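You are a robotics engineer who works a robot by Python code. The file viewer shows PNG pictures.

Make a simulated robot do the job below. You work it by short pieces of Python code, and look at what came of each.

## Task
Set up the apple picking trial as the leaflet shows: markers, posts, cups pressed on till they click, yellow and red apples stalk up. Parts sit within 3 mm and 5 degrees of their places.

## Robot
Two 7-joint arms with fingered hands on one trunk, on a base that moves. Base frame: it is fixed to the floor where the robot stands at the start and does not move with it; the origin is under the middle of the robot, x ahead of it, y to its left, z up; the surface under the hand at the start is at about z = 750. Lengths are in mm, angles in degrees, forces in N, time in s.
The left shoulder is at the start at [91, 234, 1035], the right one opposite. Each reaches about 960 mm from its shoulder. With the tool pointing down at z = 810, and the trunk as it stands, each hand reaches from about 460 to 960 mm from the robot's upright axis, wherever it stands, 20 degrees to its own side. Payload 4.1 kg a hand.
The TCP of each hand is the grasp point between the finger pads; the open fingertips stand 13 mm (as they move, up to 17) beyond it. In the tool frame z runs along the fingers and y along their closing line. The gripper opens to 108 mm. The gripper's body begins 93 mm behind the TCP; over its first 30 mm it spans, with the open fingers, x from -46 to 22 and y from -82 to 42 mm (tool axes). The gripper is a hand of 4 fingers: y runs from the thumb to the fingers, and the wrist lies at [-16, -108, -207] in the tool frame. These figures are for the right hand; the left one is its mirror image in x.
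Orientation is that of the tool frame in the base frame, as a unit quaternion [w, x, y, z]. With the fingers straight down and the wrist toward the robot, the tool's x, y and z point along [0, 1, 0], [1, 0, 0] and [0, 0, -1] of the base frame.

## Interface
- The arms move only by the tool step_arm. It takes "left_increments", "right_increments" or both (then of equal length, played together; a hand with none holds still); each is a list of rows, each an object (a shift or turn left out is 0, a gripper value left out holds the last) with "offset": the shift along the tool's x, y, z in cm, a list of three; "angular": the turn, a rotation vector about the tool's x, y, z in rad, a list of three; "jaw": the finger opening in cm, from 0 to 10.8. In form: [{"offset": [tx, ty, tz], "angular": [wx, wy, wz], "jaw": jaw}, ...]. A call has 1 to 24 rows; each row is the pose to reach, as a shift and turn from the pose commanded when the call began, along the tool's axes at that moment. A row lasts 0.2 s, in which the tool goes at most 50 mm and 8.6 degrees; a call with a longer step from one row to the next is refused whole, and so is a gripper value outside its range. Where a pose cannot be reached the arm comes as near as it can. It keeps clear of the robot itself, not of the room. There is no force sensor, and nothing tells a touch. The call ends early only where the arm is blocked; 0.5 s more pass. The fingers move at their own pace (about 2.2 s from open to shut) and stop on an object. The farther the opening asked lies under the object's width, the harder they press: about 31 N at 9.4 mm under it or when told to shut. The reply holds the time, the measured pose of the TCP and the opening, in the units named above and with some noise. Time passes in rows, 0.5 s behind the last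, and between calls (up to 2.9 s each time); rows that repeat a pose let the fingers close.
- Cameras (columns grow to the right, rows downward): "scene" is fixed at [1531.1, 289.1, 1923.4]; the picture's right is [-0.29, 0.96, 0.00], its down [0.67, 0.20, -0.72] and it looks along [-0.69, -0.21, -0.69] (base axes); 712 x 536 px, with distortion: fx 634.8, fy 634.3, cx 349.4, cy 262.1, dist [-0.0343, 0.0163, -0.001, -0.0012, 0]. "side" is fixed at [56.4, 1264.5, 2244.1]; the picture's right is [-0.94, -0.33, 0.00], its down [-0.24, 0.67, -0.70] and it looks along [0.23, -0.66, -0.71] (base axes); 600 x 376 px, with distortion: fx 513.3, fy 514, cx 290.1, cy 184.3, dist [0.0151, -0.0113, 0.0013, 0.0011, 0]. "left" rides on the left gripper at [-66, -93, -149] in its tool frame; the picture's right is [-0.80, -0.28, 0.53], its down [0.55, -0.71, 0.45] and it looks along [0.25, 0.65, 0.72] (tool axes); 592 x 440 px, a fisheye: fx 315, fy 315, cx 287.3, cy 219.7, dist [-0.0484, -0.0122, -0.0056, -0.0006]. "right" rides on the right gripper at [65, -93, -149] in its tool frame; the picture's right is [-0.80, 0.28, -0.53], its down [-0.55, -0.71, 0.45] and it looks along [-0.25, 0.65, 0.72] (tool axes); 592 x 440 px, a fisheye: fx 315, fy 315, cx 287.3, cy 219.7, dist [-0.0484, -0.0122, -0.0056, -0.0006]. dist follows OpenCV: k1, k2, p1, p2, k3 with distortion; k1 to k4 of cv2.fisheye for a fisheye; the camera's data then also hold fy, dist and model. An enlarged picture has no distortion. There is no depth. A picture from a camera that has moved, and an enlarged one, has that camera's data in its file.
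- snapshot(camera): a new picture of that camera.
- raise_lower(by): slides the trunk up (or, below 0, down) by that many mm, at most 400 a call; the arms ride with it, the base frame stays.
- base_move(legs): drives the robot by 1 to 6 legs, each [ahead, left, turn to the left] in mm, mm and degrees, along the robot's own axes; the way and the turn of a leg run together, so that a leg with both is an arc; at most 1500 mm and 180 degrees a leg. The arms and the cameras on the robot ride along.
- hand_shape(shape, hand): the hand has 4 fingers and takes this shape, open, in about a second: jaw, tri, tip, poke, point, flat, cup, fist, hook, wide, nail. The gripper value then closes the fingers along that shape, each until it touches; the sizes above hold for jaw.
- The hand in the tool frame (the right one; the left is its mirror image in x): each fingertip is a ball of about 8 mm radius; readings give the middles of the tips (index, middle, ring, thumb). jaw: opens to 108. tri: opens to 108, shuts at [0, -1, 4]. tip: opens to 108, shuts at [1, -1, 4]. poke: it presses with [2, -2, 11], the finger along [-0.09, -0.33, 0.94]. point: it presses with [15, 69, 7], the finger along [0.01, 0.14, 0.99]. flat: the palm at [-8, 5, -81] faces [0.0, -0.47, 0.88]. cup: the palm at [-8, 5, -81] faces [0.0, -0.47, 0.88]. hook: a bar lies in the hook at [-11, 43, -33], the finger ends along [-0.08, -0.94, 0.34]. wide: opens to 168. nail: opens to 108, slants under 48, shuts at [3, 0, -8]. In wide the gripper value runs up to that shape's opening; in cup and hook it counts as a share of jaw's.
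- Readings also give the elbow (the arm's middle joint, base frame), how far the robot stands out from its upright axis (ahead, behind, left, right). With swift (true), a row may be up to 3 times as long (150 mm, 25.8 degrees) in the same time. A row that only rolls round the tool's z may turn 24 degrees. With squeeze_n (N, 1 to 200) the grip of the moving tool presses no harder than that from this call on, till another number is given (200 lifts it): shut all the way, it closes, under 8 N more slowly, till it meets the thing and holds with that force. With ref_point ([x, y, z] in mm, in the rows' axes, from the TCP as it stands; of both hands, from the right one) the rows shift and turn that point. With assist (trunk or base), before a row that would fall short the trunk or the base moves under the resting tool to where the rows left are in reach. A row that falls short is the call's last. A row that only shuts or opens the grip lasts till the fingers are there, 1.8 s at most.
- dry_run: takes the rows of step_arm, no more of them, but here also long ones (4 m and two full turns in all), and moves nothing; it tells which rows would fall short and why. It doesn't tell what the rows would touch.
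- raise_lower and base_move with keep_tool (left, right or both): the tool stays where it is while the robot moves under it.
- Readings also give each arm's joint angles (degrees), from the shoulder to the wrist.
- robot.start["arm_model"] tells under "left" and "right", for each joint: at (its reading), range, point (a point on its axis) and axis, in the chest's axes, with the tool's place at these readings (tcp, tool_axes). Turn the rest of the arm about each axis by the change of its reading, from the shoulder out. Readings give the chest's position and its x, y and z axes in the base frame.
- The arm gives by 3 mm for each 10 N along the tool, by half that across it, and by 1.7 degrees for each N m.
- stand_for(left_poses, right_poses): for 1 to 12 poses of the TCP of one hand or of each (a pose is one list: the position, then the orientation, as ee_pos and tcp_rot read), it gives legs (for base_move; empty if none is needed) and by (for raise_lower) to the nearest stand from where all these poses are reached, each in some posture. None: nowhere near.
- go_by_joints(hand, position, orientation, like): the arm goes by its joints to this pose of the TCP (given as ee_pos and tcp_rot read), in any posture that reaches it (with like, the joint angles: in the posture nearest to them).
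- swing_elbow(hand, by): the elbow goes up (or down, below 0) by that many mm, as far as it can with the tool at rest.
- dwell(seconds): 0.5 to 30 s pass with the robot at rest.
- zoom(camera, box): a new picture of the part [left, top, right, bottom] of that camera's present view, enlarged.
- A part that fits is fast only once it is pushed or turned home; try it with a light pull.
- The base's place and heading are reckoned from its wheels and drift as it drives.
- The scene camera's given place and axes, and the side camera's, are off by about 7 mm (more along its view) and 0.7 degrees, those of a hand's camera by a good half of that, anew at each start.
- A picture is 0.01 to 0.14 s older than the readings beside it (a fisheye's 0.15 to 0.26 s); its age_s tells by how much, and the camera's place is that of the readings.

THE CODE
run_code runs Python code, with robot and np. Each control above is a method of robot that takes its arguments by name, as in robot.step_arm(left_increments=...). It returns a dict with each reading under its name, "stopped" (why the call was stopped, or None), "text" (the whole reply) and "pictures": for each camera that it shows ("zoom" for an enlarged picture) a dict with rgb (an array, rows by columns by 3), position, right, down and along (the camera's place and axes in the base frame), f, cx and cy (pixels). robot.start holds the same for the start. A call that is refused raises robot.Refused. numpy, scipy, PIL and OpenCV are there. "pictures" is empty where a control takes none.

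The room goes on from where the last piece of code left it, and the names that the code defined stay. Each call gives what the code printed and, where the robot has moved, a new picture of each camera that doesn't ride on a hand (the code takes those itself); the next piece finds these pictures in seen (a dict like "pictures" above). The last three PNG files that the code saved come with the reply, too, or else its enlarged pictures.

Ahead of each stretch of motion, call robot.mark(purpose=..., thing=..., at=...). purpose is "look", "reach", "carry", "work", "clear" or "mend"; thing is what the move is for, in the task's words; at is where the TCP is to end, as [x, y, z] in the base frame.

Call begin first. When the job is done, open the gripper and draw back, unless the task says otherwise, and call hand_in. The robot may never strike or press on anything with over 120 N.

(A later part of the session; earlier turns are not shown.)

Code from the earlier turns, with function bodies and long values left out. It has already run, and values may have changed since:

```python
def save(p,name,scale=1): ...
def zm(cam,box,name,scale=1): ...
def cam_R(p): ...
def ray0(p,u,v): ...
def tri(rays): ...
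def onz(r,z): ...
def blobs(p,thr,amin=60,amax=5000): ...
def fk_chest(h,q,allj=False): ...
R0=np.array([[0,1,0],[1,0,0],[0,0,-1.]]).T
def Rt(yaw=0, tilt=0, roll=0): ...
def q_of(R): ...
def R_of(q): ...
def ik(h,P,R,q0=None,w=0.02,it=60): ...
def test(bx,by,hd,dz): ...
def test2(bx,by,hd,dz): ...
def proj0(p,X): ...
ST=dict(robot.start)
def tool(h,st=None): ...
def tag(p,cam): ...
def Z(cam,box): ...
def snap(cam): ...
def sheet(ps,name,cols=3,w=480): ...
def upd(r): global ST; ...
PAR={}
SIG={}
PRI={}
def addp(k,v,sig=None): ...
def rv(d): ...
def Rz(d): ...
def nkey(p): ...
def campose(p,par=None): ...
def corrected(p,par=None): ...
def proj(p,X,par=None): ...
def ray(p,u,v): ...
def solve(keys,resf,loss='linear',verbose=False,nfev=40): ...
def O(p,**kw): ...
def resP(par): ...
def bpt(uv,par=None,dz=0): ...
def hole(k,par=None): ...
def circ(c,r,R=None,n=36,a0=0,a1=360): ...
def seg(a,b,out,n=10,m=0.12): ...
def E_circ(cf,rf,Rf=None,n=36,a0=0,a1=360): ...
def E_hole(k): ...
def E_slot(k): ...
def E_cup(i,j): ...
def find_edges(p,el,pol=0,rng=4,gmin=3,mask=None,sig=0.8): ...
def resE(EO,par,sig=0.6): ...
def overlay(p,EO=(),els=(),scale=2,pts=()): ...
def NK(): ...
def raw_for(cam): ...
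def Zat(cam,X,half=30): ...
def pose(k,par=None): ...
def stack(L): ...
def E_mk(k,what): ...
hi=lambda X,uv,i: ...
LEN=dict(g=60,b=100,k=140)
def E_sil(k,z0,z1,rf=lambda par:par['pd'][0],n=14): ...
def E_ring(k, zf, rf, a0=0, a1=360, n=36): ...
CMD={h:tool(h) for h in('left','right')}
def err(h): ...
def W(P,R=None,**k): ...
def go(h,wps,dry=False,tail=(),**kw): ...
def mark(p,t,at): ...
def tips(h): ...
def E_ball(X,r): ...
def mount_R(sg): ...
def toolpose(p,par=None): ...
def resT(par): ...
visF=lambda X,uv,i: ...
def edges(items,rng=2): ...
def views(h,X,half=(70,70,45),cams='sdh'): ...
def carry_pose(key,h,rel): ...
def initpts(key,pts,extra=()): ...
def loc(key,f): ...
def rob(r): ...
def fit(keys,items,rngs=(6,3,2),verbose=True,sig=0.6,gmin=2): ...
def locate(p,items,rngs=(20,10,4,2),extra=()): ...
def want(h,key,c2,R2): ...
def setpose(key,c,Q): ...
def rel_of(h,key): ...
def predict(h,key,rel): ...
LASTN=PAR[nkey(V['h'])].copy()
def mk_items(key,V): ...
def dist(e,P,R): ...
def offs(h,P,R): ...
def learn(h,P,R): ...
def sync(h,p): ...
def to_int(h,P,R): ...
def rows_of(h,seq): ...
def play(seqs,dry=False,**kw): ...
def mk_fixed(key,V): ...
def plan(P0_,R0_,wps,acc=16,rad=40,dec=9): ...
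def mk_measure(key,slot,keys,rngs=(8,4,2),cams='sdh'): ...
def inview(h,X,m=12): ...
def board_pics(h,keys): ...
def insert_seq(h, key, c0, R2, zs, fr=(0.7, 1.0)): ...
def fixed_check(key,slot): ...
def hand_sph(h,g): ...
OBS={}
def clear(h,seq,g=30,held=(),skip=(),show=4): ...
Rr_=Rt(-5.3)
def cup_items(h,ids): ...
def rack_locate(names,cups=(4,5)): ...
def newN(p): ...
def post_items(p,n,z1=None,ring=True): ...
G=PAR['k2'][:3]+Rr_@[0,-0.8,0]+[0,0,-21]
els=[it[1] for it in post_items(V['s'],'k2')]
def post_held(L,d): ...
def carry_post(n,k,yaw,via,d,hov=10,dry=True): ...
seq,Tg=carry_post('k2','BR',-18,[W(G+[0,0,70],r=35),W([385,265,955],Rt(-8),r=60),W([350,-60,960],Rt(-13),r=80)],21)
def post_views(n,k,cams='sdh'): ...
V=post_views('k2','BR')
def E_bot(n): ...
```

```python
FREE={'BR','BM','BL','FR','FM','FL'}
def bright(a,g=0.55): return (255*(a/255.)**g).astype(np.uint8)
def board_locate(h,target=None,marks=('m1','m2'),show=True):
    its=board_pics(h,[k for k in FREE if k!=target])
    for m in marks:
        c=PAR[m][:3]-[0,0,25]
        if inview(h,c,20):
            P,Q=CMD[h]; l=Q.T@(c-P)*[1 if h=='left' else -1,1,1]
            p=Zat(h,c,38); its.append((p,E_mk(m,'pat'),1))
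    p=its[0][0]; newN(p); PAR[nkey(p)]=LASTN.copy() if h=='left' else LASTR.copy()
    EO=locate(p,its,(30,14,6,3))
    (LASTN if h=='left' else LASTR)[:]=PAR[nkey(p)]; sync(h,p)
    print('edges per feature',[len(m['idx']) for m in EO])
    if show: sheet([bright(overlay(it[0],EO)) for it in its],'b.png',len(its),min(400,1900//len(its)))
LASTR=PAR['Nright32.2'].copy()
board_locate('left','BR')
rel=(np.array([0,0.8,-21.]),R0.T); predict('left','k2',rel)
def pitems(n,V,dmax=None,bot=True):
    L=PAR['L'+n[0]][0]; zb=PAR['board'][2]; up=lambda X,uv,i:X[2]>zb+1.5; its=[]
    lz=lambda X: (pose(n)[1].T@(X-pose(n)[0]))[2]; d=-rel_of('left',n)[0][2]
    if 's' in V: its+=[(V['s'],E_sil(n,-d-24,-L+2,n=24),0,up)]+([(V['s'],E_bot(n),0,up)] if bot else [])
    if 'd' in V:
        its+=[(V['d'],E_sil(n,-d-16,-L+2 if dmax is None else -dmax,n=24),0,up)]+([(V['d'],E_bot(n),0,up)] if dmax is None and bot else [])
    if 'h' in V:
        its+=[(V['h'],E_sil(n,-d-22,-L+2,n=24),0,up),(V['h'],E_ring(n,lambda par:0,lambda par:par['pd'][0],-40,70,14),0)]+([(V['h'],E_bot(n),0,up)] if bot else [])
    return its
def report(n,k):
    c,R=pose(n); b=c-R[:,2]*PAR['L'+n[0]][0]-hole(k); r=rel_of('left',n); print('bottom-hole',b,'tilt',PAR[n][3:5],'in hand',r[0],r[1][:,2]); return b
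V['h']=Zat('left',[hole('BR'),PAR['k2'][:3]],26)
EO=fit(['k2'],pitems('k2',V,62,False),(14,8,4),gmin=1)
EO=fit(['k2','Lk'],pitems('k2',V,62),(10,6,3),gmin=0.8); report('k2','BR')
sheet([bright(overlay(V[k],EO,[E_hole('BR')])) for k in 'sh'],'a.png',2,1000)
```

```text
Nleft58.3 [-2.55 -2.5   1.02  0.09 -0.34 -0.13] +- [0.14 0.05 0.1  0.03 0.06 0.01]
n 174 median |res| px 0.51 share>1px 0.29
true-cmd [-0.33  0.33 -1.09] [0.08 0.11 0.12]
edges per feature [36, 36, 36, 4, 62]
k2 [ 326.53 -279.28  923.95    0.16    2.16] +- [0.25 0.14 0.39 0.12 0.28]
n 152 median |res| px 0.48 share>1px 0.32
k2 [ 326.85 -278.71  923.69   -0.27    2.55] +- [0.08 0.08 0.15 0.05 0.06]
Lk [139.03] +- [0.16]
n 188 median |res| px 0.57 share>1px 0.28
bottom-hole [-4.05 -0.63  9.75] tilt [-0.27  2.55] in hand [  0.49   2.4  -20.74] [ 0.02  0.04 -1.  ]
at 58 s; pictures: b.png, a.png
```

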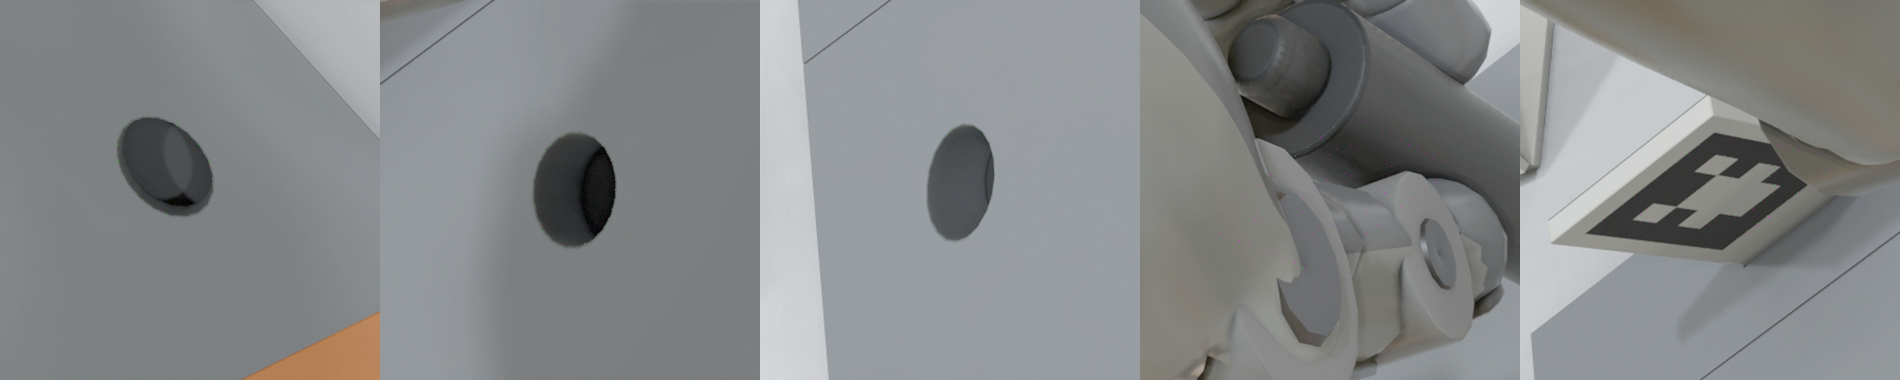

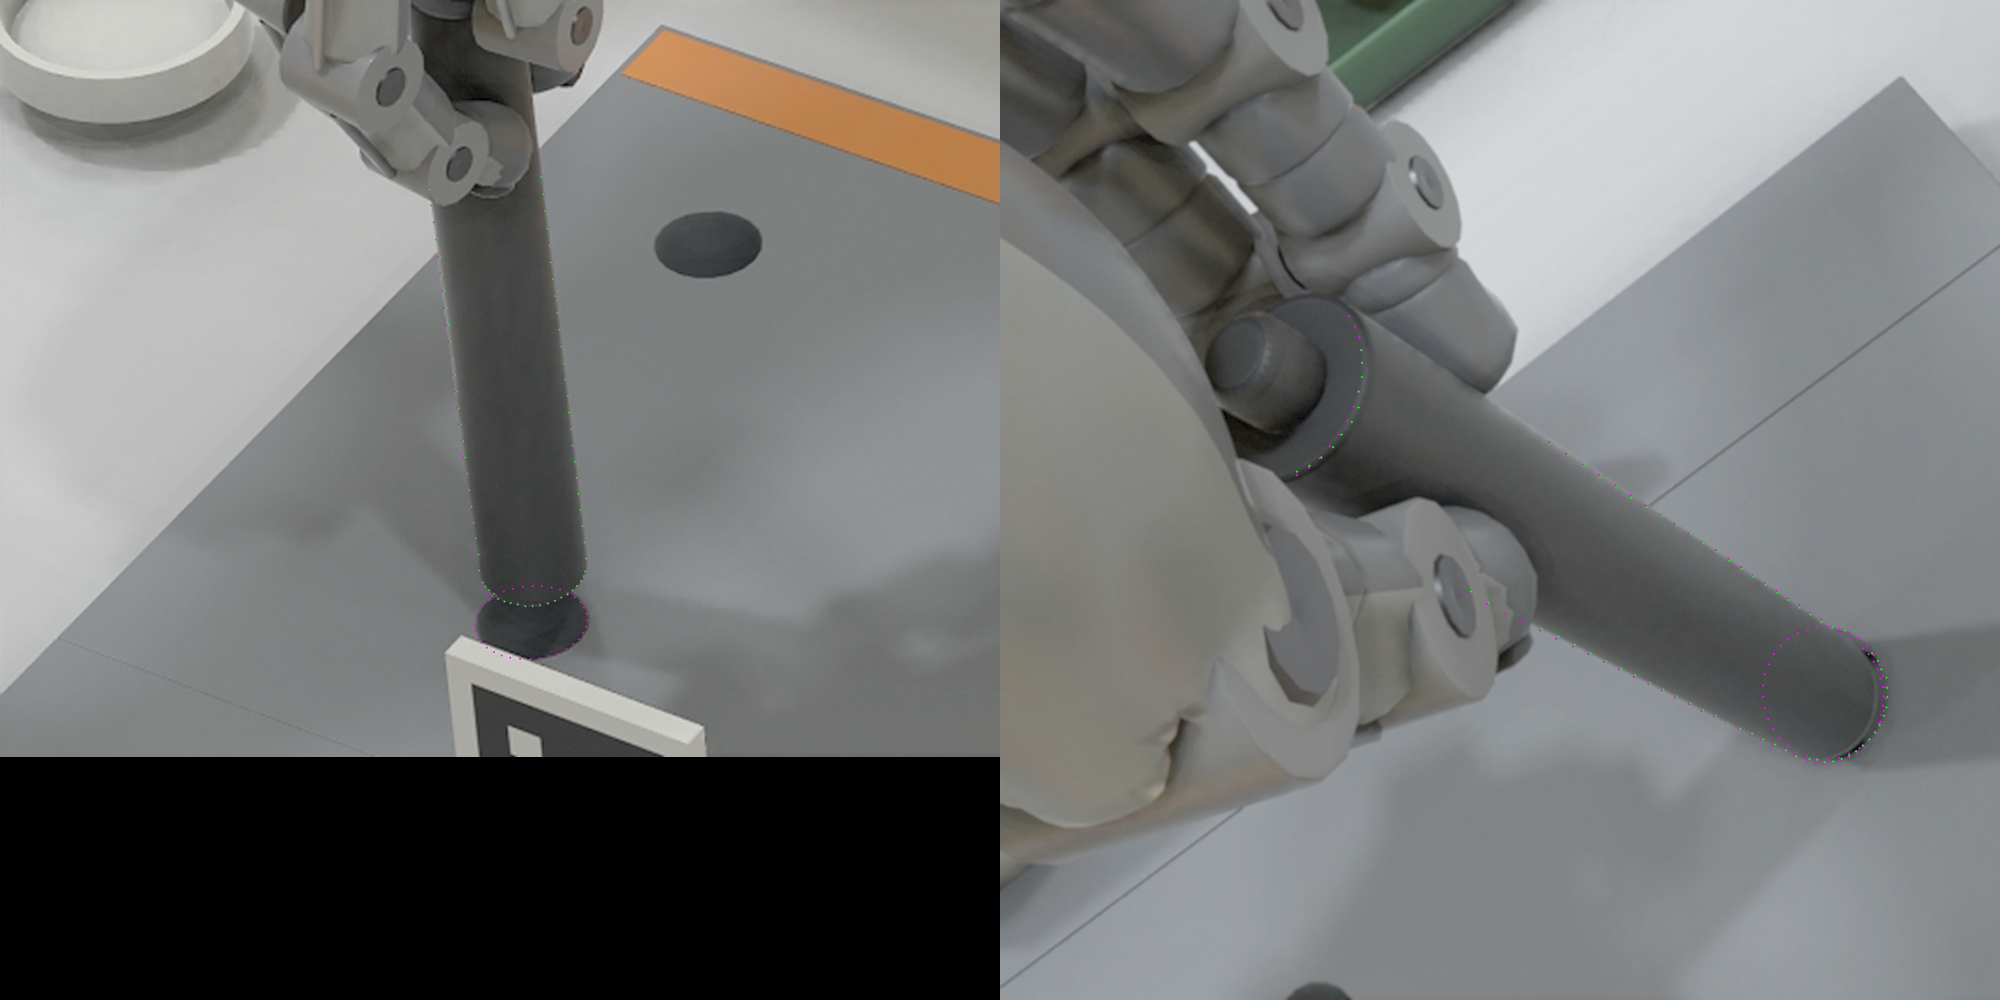

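```python
HELD={'left':[], 'right':[]}
def unocc(p,h='left',extra=2.0):
    o=campose(p)[0]; P,Q=CMD[h]; S_=hand_sph(h,ST[h+'_grip_width'])
    if p['cam']==h: S_=S_[:-3]
    if len(HELD[h]): S_=np.vstack([S_,np.array(HELD[h],float)])
    C=S_[:,:3]@Q.T+P; r=S_[:,3]+extra
    def m(X,uv,i):
        d=X-o; L=np.linalg.norm(d); d/=L; t=(C-o)@d; return not np.any((t>0)&(t<L)&(np.linalg.norm(C-o-t[:,None]*d,axis=1)<r))
    return m
def board_locate(h,target=None,marks=('m1','m2'),show=True,more=()):
    its=board_pics(h,[k for k in sorted(FREE) if k!=target])
    for m in marks:
        c=PAR[m][:3]-[0,0,25]
        if inview(h,c,20): p=Zat(h,c,38); its.append((p,E_mk(m,'pat'),1))
    its+=list(more)
    p=its[0][0]; newN(p); PAR[nkey(p)]=LASTN.copy() if h=='left' else LASTR.copy(); mk_=unocc(p,h,4)
    its=[(it[0],it[1],it[2],mk_) for it in its]
    EO=locate(p,its,(30,14,6,3))
    (LASTN if h=='left' else LASTR)[:]=PAR[nkey(p)]; sync(h,p)
    print('edges, mean res',[(len(m['idx']),resE([m],PAR,1).mean().round(2),resE([m],PAR,1).std().round(2)) for m in EO if len(m['idx'])])
    if show: sheet([bright(overlay(it[0],EO)) for it in its],'b.png',len(its),min(400,1900//len(its)))
HELD['left']=post_held(140,21)
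board_locate('left','BR')
b=hole('BR')+[0,0,6]
pz=Zat('left',b,19); ps=Zat('scene',b,22); print(pz['f'],ps['f'])
def stretch(a,hi=110): return np.clip(a.astype(float)*255/hi,0,255).astype(np.uint8)
sheet([stretch(overlay(p,els=[E_hole('BR'),E_bot('k2'),E_sil('k2',-100,-139)])) for p in(ps,pz)],'a.png',2,1000)
```

```text
Nleft58.3 [-1.99 -2.67  1.21  0.12 -0.09 -0.13] +- [0.36 0.11 0.12 0.05 0.15 0.01]
n 108 median |res| px 0.26 share>1px 0.05
true-cmd [ 0.56 -0.17  0.2 ] [ 0.03  0.25 -0.  ]
edges, mean res [(36, np.float64(0.02), np.float64(0.34)), (36, np.float64(-0.47), np.float64(0.42)), (36, np.float64(-0.04), np.float64(0.32))]
2208.4 9745.9
at 58 s; pictures: b.png, a.png
```

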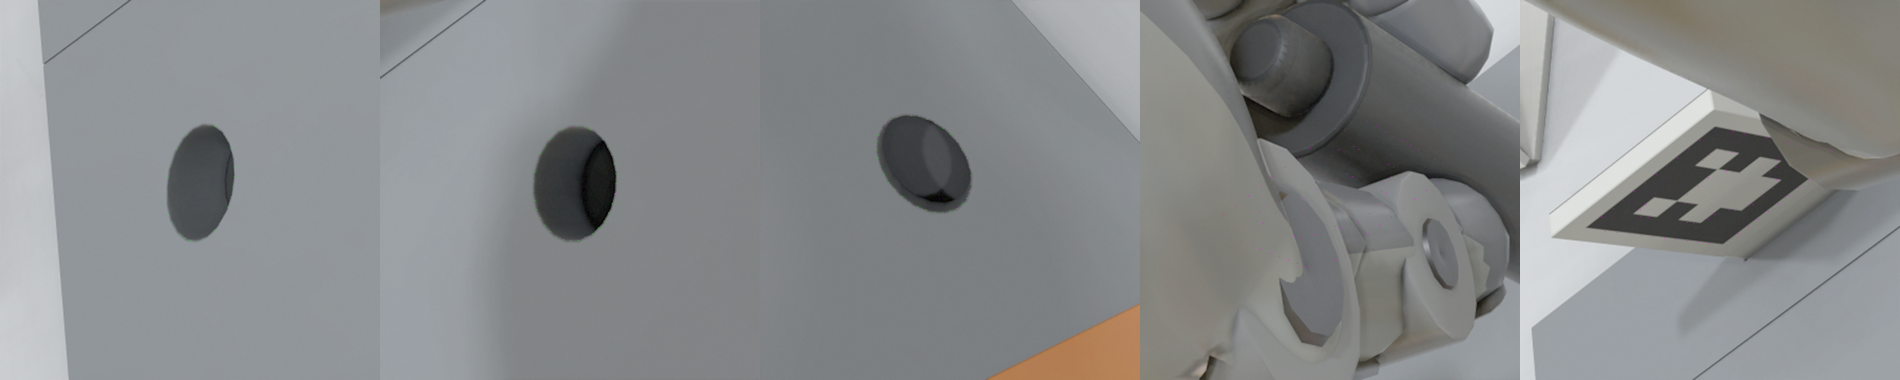

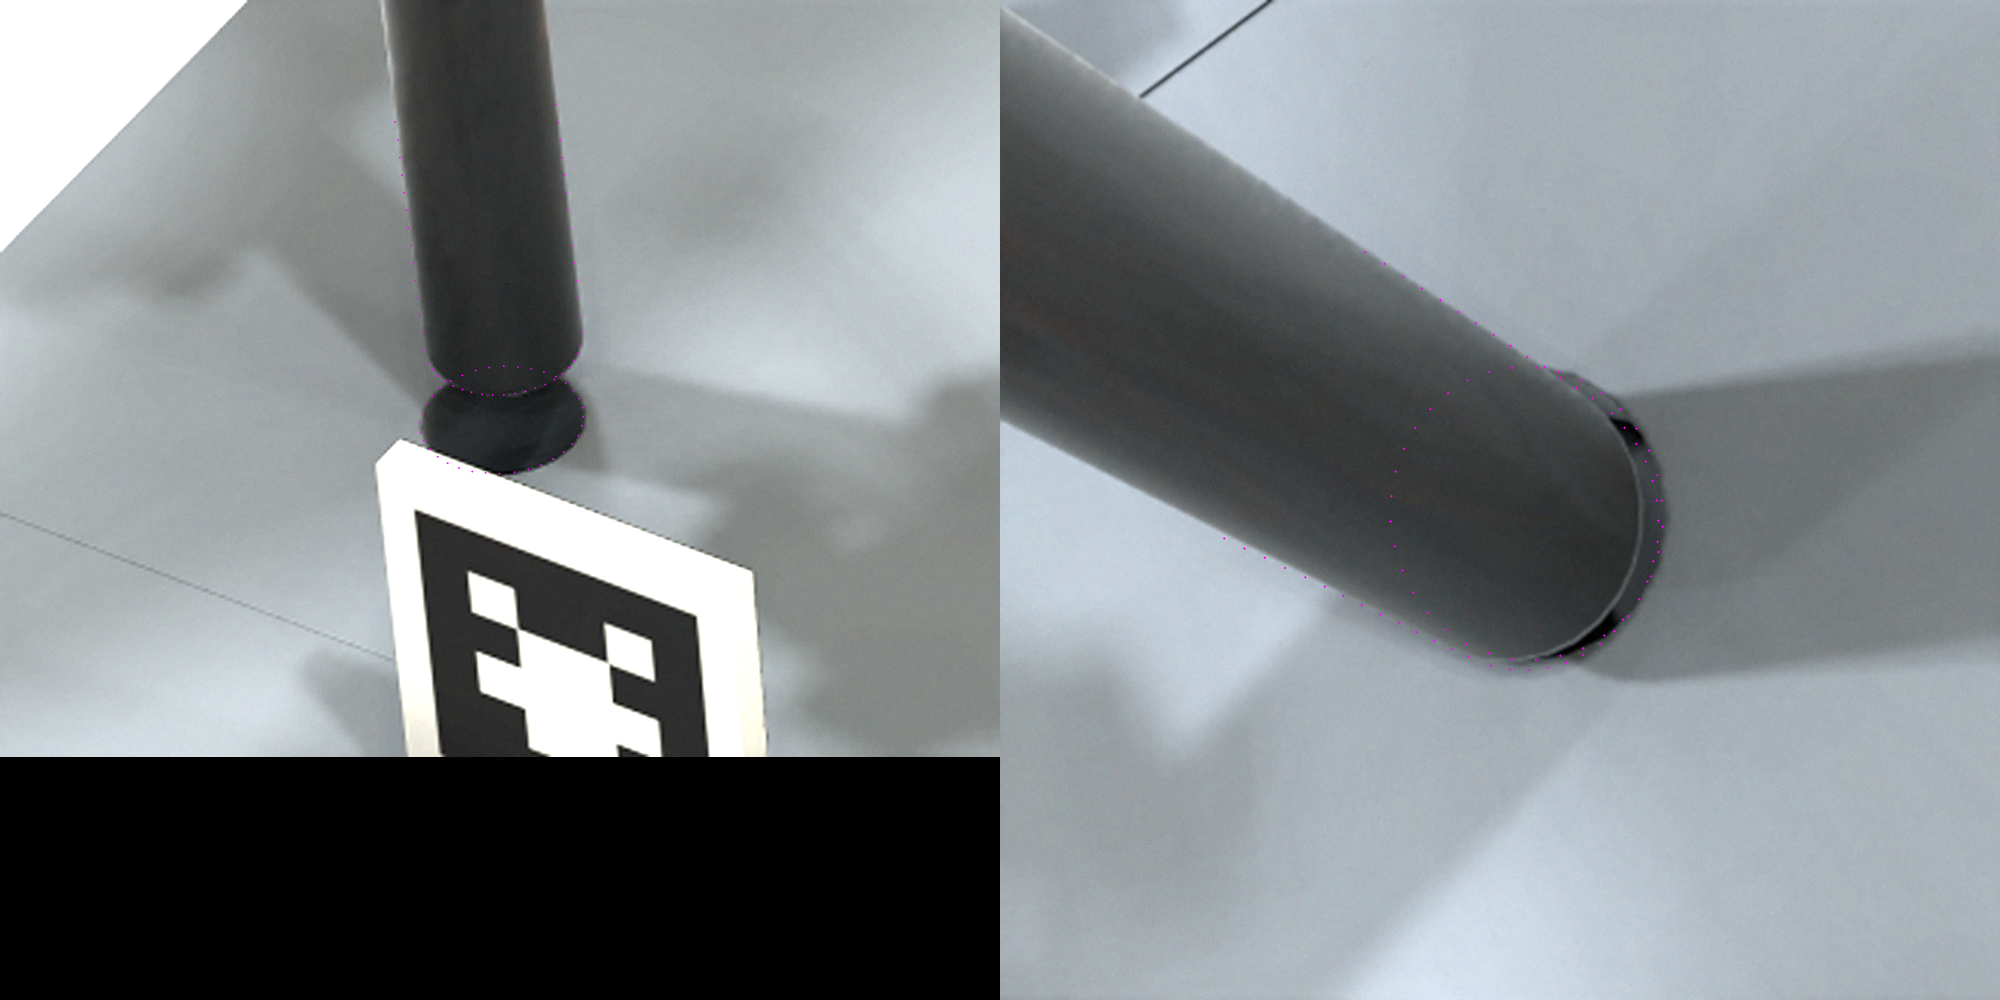

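```python
def pitems(n,V,dmax=None,bot=True):
    L=PAR['L'+n[0]][0]; zb=PAR['board'][2]; up=lambda X,uv,i:X[2]>zb+1.5; its=[]; d=-rel_of('left',n)[0][2]
    if 's' in V: its+=[(V['s'],E_sil(n,-d-24,-L+2,n=24),0,up)]+([(V['s'],E_bot(n),0,up)] if bot else [])
    if 'd' in V:
        its+=[(V['d'],E_sil(n,-d-16,-L+2 if dmax is None else -dmax,n=24),0,up)]+([(V['d'],E_bot(n),0,up)] if dmax is None and bot else [])
    if 'h' in V:
        its+=[(V['h'],E_sil(n,-d-26,-L+2,n=24),0,up),(V['h'],E_ring(n,lambda par:-0.3,lambda par:par['pd'][0],-40,70,14),0)]
    if 'z' in V and bot: its+=[(V['z'],E_bot(n),1 if n[0]=='k' else 0,up)]
    return its
V['z']=pz; PAR['k2'][3:5]+=[0.15,-0.55]; PAR['k2'][2]+=0.7; PRI['k2']=PAR['k2'].copy()
EO=fit(['k2','Lk'],pitems('k2',V,62),(5,4,3),gmin=0.8); report('k2','BR')
print([(m['p']['cam'],len(m['idx']),resE([m],PAR,1).mean().round(2),resE([m],PAR,1).std().round(2)) for m in EO if len(m['idx'])])
sheet([stretch(overlay(V[k],EO,[E_hole('BR')]),150) for k in 'szdh'],'a.png',2,900)
```

```text
k2 [ 326.25 -279.21  925.85    0.11    1.79] +- [0.07 0.07 0.14 0.04 0.04]
Lk [140.17] +- [0.17]
n 188 median |res| px 0.58 share>1px 0.3
bottom-hole [-2.83 -0.2  10.7 ] tilt [0.11 1.79] in hand [ -0.2    1.3  -22.71] [ 0.01  0.02 -1.  ]
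[('scene', 44, np.float64(0.74), np.float64(1.4)), ('scene', 20, np.float64(0.39), np.float64(1.1)), ('side', 44, np.float64(0.18), np.float64(0.68)), ('left', 46, np.float64(0.51), np.float64(1.08)), ('left', 14, np.float64(-0.33), np.float64(1.29)), ('left', 20, np.float64(0.43), np.float64(0.81))]
at 58 s; pictures: a.png
```

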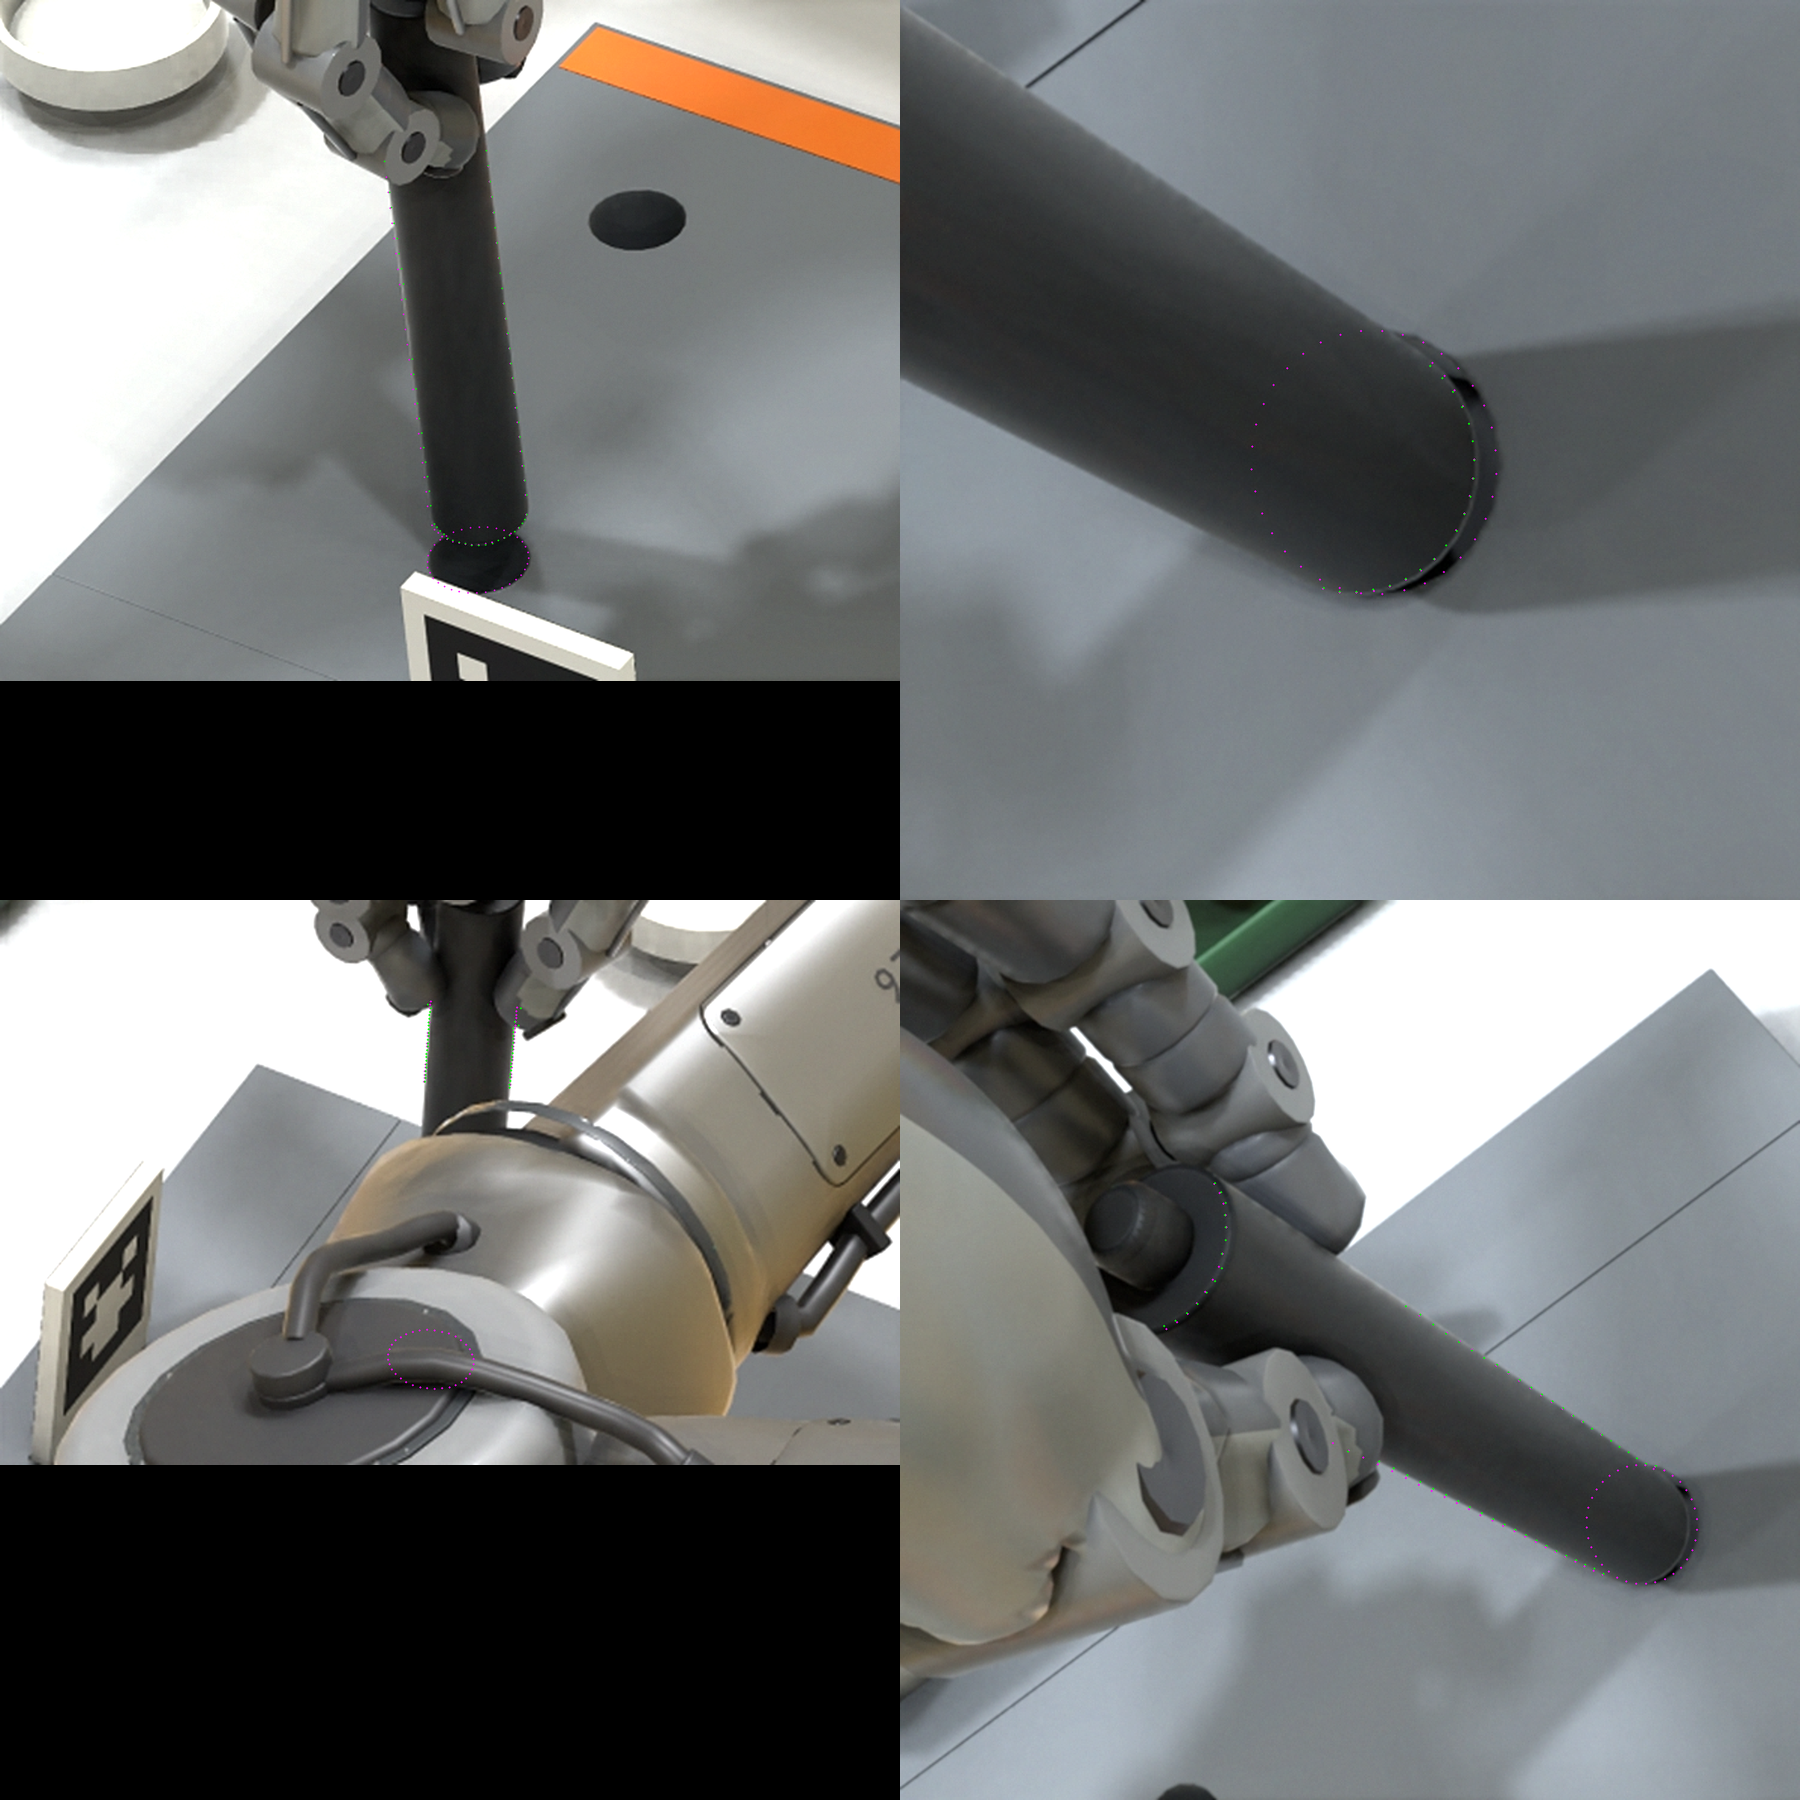

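```python
PAR['pd'][0]=9.87; PAR['Lk'][:]=140; PAR['Lb'][:]=100; PAR['Lg'][:]=60
EO=fit(['k2'],pitems('k2',V,62),(4,3),gmin=0.8); report('k2','BR')
def post_target(n,k,z):
    c,R=pose(n); a=R[:,2]; w=np.cross(a,[0,0,1.]); R2=rv(np.degrees(w))@R; return hole(k)+[0,0,PAR['L'+n[0]][0]+z],R2
def predict_post(h,n,rel):
    P,Q=CMD[h]; a=(Q@rel[1])[:,2]; w=np.degrees(np.cross([0,0,1.],a)); PAR[n]=np.r_[P+Q@rel[0],w[:2]]; PRI[n]=PAR[n].copy()
def post_measure(n,k,dmax=None,cams='sdh',rngs=(8,4,3),show='szdh',rel=None):
    rel=rel or rel_of('left',n)
    board_locate('left',k,show=False); predict_post('left',n,rel); c,R=pose(n); L=PAR['L'+n[0]][0]
    V=views('left',[hole(k),c-R[:,2]*min(35,L-40)],(24,24,24),cams.replace('h',''))
    V['h']=Zat('left',[hole(k),c],26); V['z']=Zat('left',[hole(k),c-R[:,2]*L],19)
    if rngs[0]>8: fit([n],pitems(n,V,dmax,False),rngs[:2],gmin=1,verbose=False); rngs=rngs[1:]
    EO=fit([n],pitems(n,V,dmax),rngs,gmin=0.8); report(n,k)
    print([(m['p']['cam'],len(m['idx']),float(resE([m],PAR,1).mean().round(2)),float(resE([m],PAR,1).std().round(2))) for m in EO if len(m['idx'])])
    sheet([stretch(overlay(V[j],EO,[E_hole(k)]),150) for j in show if j in V],'a.png',2,850)
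    return V
rel=rel_of('left','k2'); P,Q=want('left','k2',*post_target('k2','BR',3.5))
go('left',[W(P,Q,v=10)],tail=[None])
V=post_measure('k2','BR',60,rngs=(5,4,3),rel=rel)
```

```text
k2 [ 326.36 -279.25  925.53    0.12    1.88] +- [0.05 0.07 0.06 0.04 0.03]
n 189 median |res| px 0.67 share>1px 0.31
bottom-hole [-2.94 -0.21 10.56] tilt [0.12 1.88] in hand [ -0.2    1.42 -22.39] [ 0.01  0.03 -1.  ]
t=59.6 left n=4 at [ 327.  -277.1  895.2] err [ 2.99  1.02 -0.93] [0.13 0.19 0.06] grip 10.8 q [ 69  10 -82 108  28 -92  92]
Nleft59.6 [-2.66 -2.32  1.44  0.07 -0.1  -0.08] +- [0.33 0.1  0.11 0.04 0.15 0.01]
n 108 median |res| px 0.25 share>1px 0.06
true-cmd [-0.3   0.19 -0.25] [ 0.2   0.08 -0.01]
edges, mean res [(36, np.float64(0.09), np.float64(0.32)), (36, np.float64(-0.38), np.float64(0.48)), (36, np.float64(-0.11), np.float64(0.35))]
k2 [ 324.52 -279.03  918.1     0.42    0.13] +- [0.05 0.09 0.06 0.05 0.03]
n 182 median |res| px 0.75 share>1px 0.24
bottom-hole [-0.51  0.74  3.06] tilt [0.42 0.13] in hand [ -0.56   1.62 -22.2 ] [ 0.    0.03 -1.  ]
[('scene', 47, 0.31, 1.36), ('scene', 18, -0.07, 0.86), ('side', 43, 0.01, 0.2), ('left', 46, 0.3, 0.89), ('left', 11, -0.19, 1.42), ('left', 17, -0.06, 1.1)]
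at 60 s; pictures: scene, side, a.png
```

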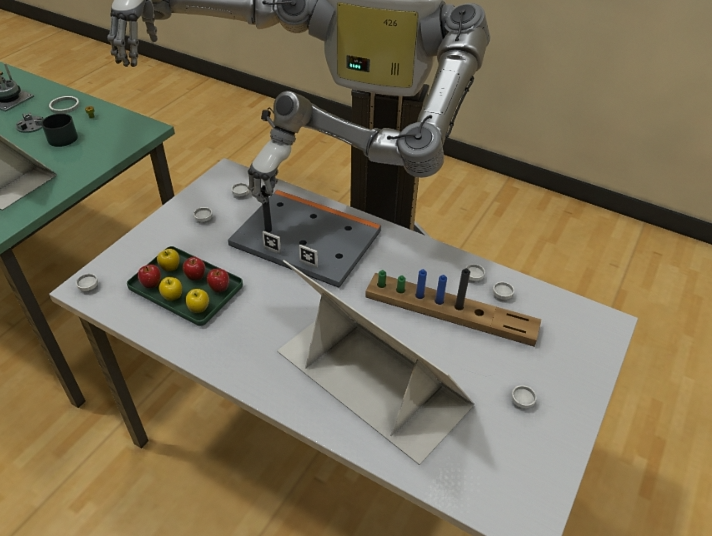

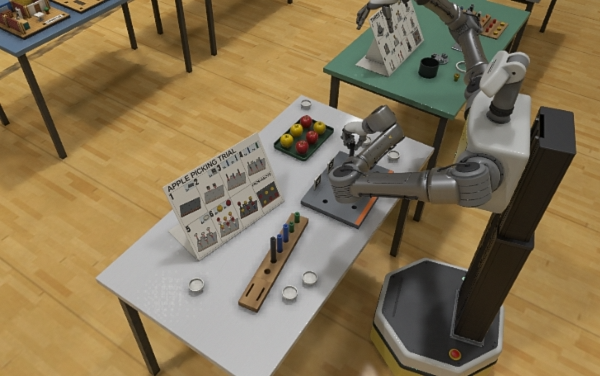

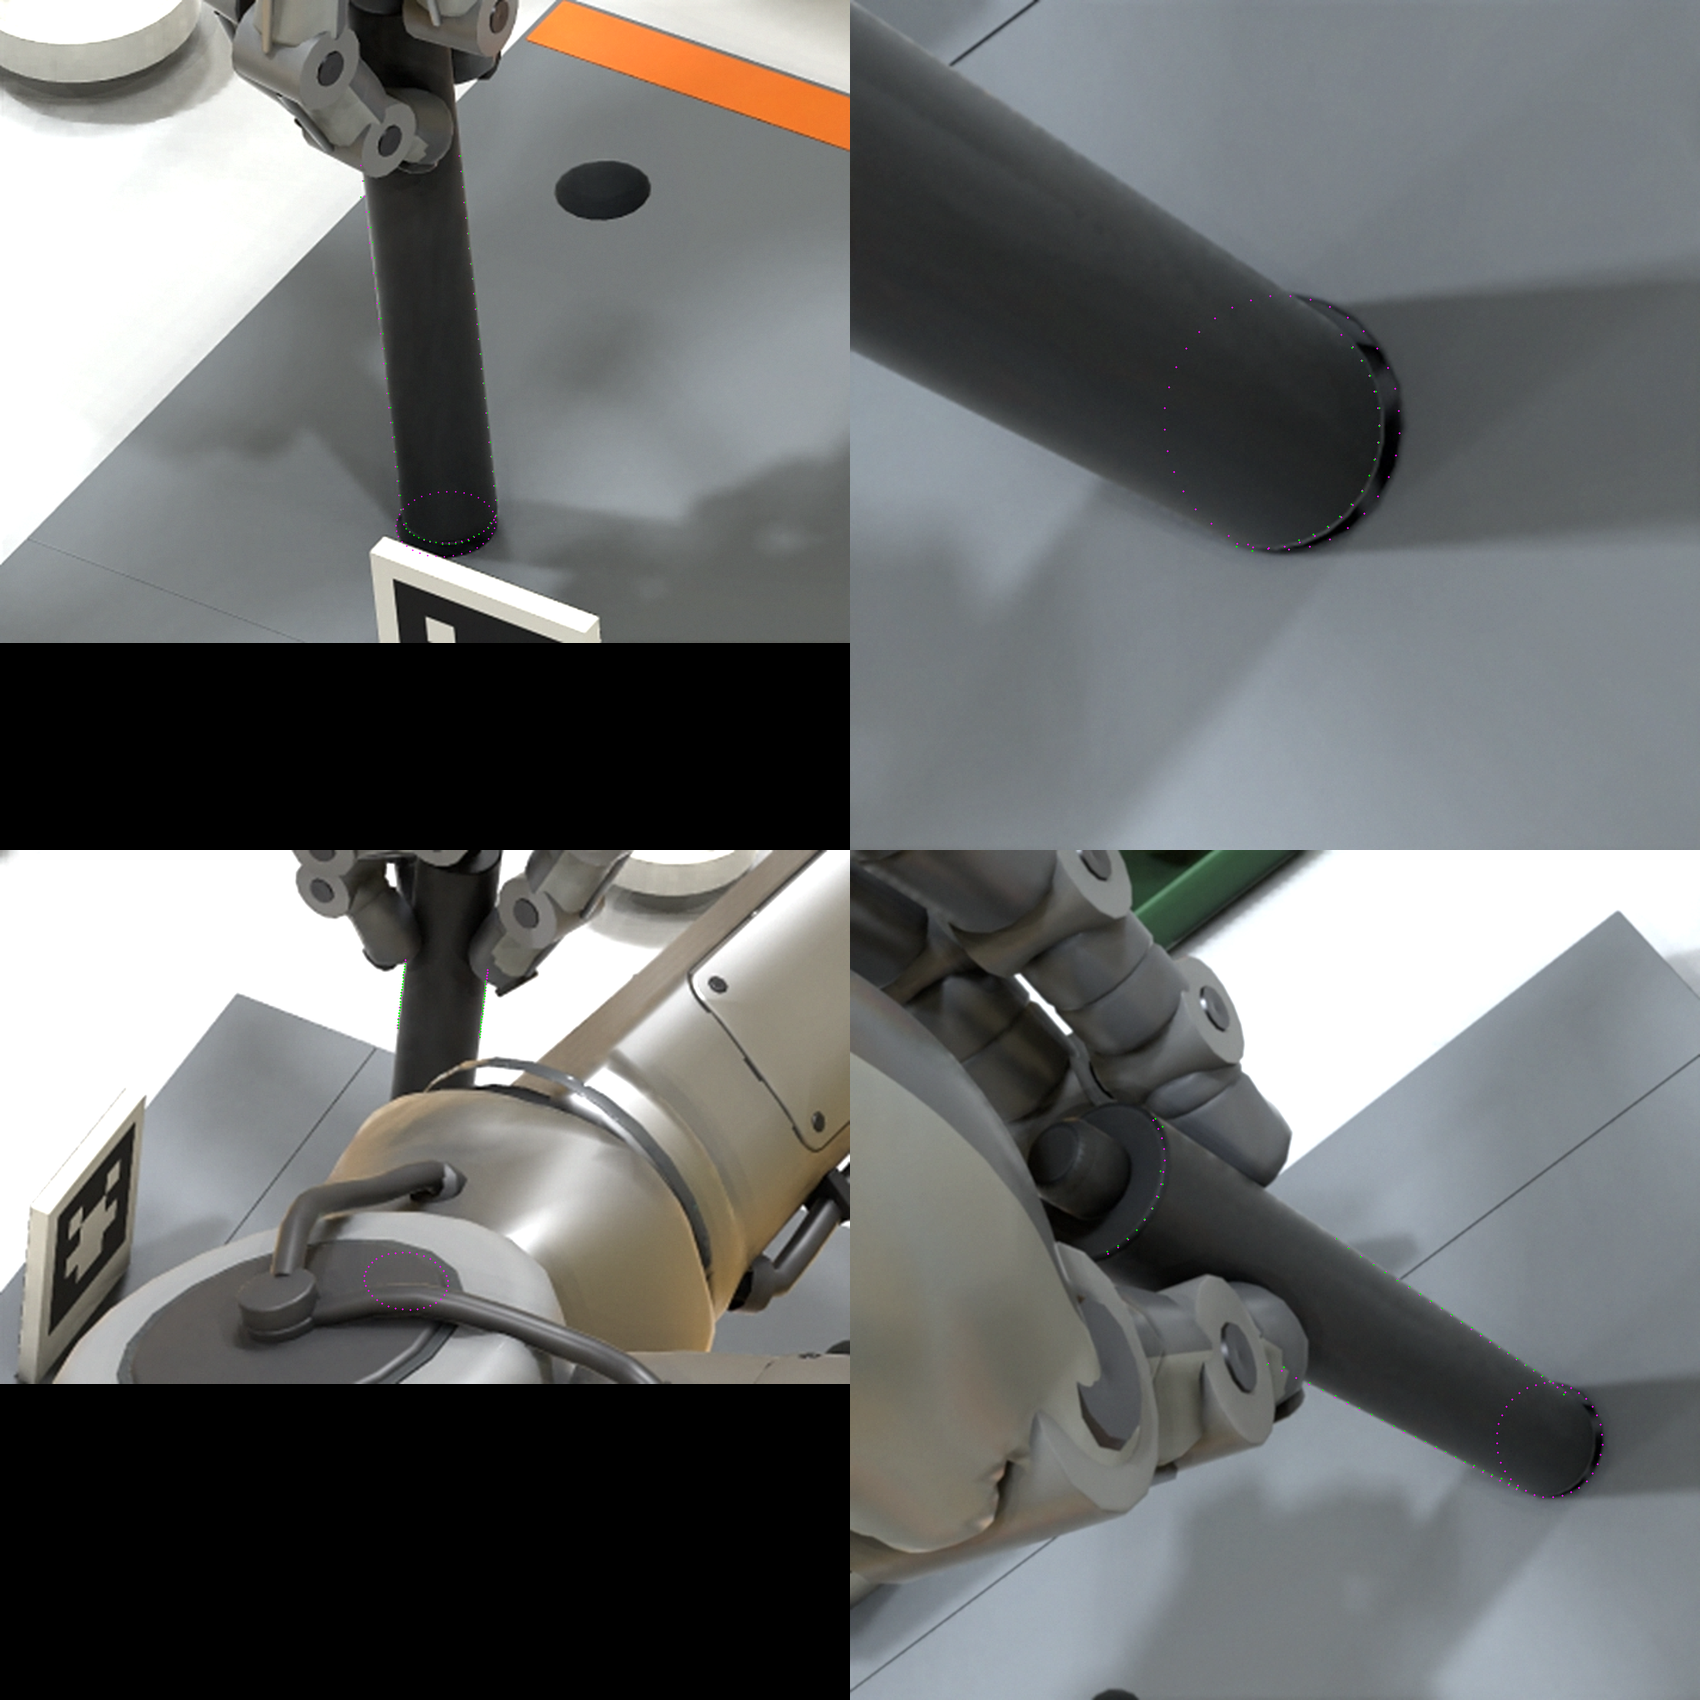

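```python
def post_enter(n,k,zs=(2.4,1.3,0,-1.7,-4.5)):
    rel=rel_of('left',n); c0,R2=post_target(n,k,0); print('cmd',c0-PAR[n][:3])
    play({'left':insert_seq('left',n,c0,R2,list(zs))})
    board_locate('left',k,show=False); predict_post('left',n,rel); c,R=pose(n)
    V={'s':Zat('scene',[hole(k),c-R[:,2]*min(35,PAR['L'+n[0]][0]-40)],24),'h':Zat('left',[hole(k),c],26),'z':Zat('left',[hole(k)],19)}
    EO=fit([n],pitems(n,V,None,False),(5,3),gmin=0.8,verbose=False); report(n,k); print('was in hand',rel[0],rel[1][:,2],ST['left_fingertips'])
    sheet([stretch(overlay(V[j],EO,[E_hole(k)]),150) for j in 'szh'],'a.png',3,650)
post_enter('k2','BR')
```

```text
cmd [ 0.18  0.29 -3.06]
t=61.1 left n=5 at [ 326.1 -277.4  892.5] err [2.16 0.4  4.19] [-0.39 -0.31  0.06] grip 11.8 q [ 68  10 -82 108  26 -91  92]
Nleft61.1 [-2.69 -1.53  1.21  0.08 -0.16 -0.04] +- [0.32 0.1  0.11 0.04 0.15 0.01]
n 108 median |res| px 0.25 share>1px 0.04
true-cmd [-0.06 -1.01  4.86] [-0.31 -0.51 -0.01]
edges, mean res [(36, np.float64(0.02), np.float64(0.33)), (36, np.float64(-0.31), np.float64(0.44)), (36, np.float64(-0.07), np.float64(0.36))]
bottom-hole [-2.57 -3.8   2.71] tilt [-1.1   0.23] in hand [ -1.31   0.1  -24.58] [ 0.02  0.04 -1.  ]
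was in hand [ -0.56   1.62 -22.2 ] [ 0.    0.03 -1.  ] [[-9.5, 12.9, 4.6], [9.6, 11.0, 3.9], [26.7, -4.5, -70.8], [0.1, -13.6, 3.6]]
at 61 s; pictures: scene, side, a.png
```

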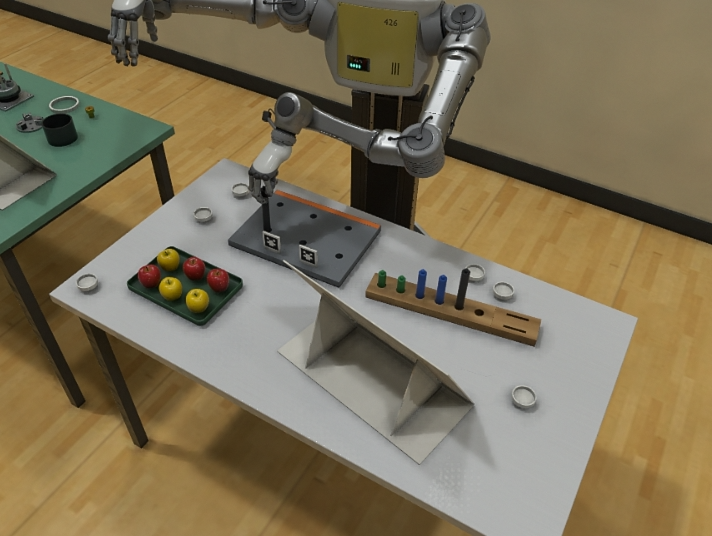

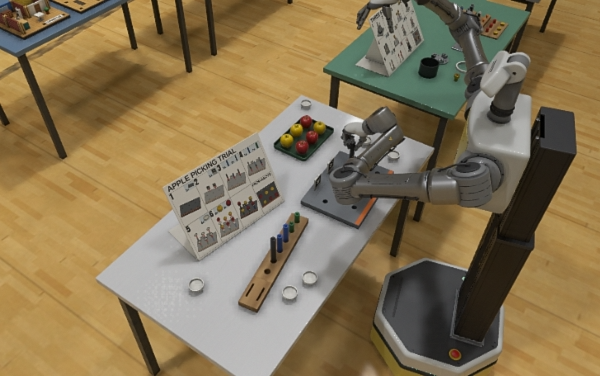

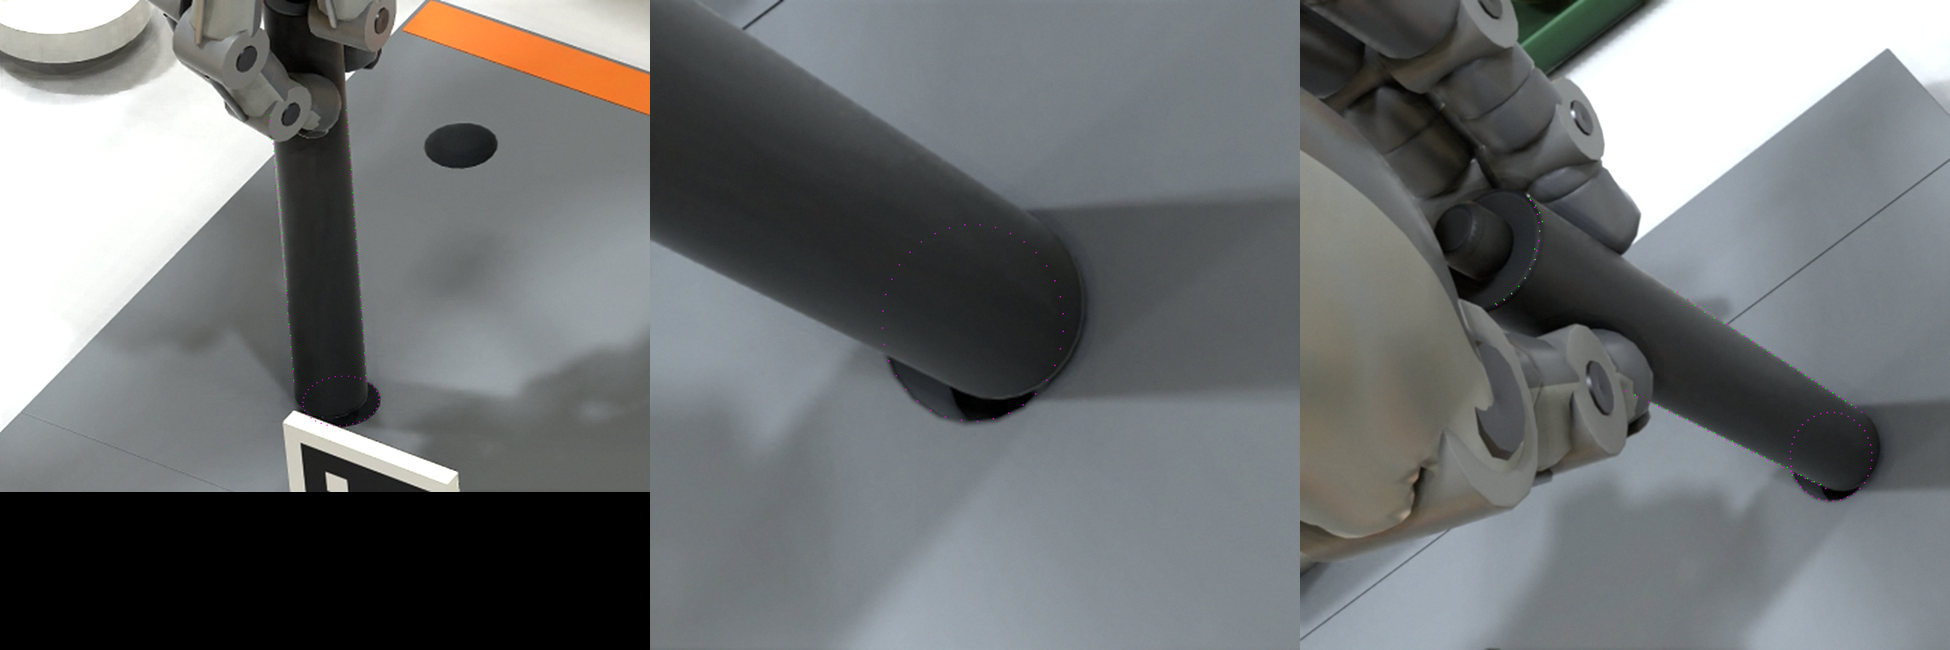

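```python
P,Q=CMD['left']; learn('left',P-np.array([-0.06,-1.01,4.86]),rv([0.31,0.51,0.01])@Q)
P,Q=CMD['left']
mark('mend','black post',P+[0,0,6.5])
play({'left':[(P+[0,0,3.5],Q,None),(P+[0,0,6.0],Q,None),(P+[0,0,6.5],Q,None)]})
V=post_measure('k2','BR',60,rngs=(24,12,6,3),rel=(np.array([-0.8,1.2,-22.5]),rv([1.9,-0.5,0])@R0.T))
```

```text
t=62.2 left n=3 at [ 327.  -276.4  893.4] err [ 3.06  1.39 -1.41] [-0.2  -0.17  0.06] grip 11.7 q [ 68  10 -82 108  27 -92  92]
Nleft62.2 [-2.55 -3.31  1.05 -0.08 -0.16 -0.15] +- [0.32 0.1  0.11 0.04 0.15 0.01]
n 108 median |res| px 0.25 share>1px 0.02
true-cmd [ 0.02 -0.04 -0.31] [-0.16 -0.32  0.02]
edges, mean res [(36, np.float64(0.13), np.float64(0.3)), (36, np.float64(-0.32), np.float64(0.4)), (36, np.float64(-0.1), np.float64(0.36))]
k2 [ 324.94 -278.22  915.41   -1.21    0.78] +- [0.22 0.12 0.32 0.11 0.25]
n 146 median |res| px 0.52 share>1px 0.25
bottom-hole [-1.68 -2.43  0.41] tilt [-1.21  0.78] in hand [  0.01   1.75 -20.87] [ 0.03  0.04 -1.  ]
[('scene', 46, 0.29, 1.27), ('side', 43, 0.01, 0.44), ('left', 46, 0.24, 0.77), ('left', 11, -0.17, 1.35)]
at 62 s; pictures: scene, side, a.png
```

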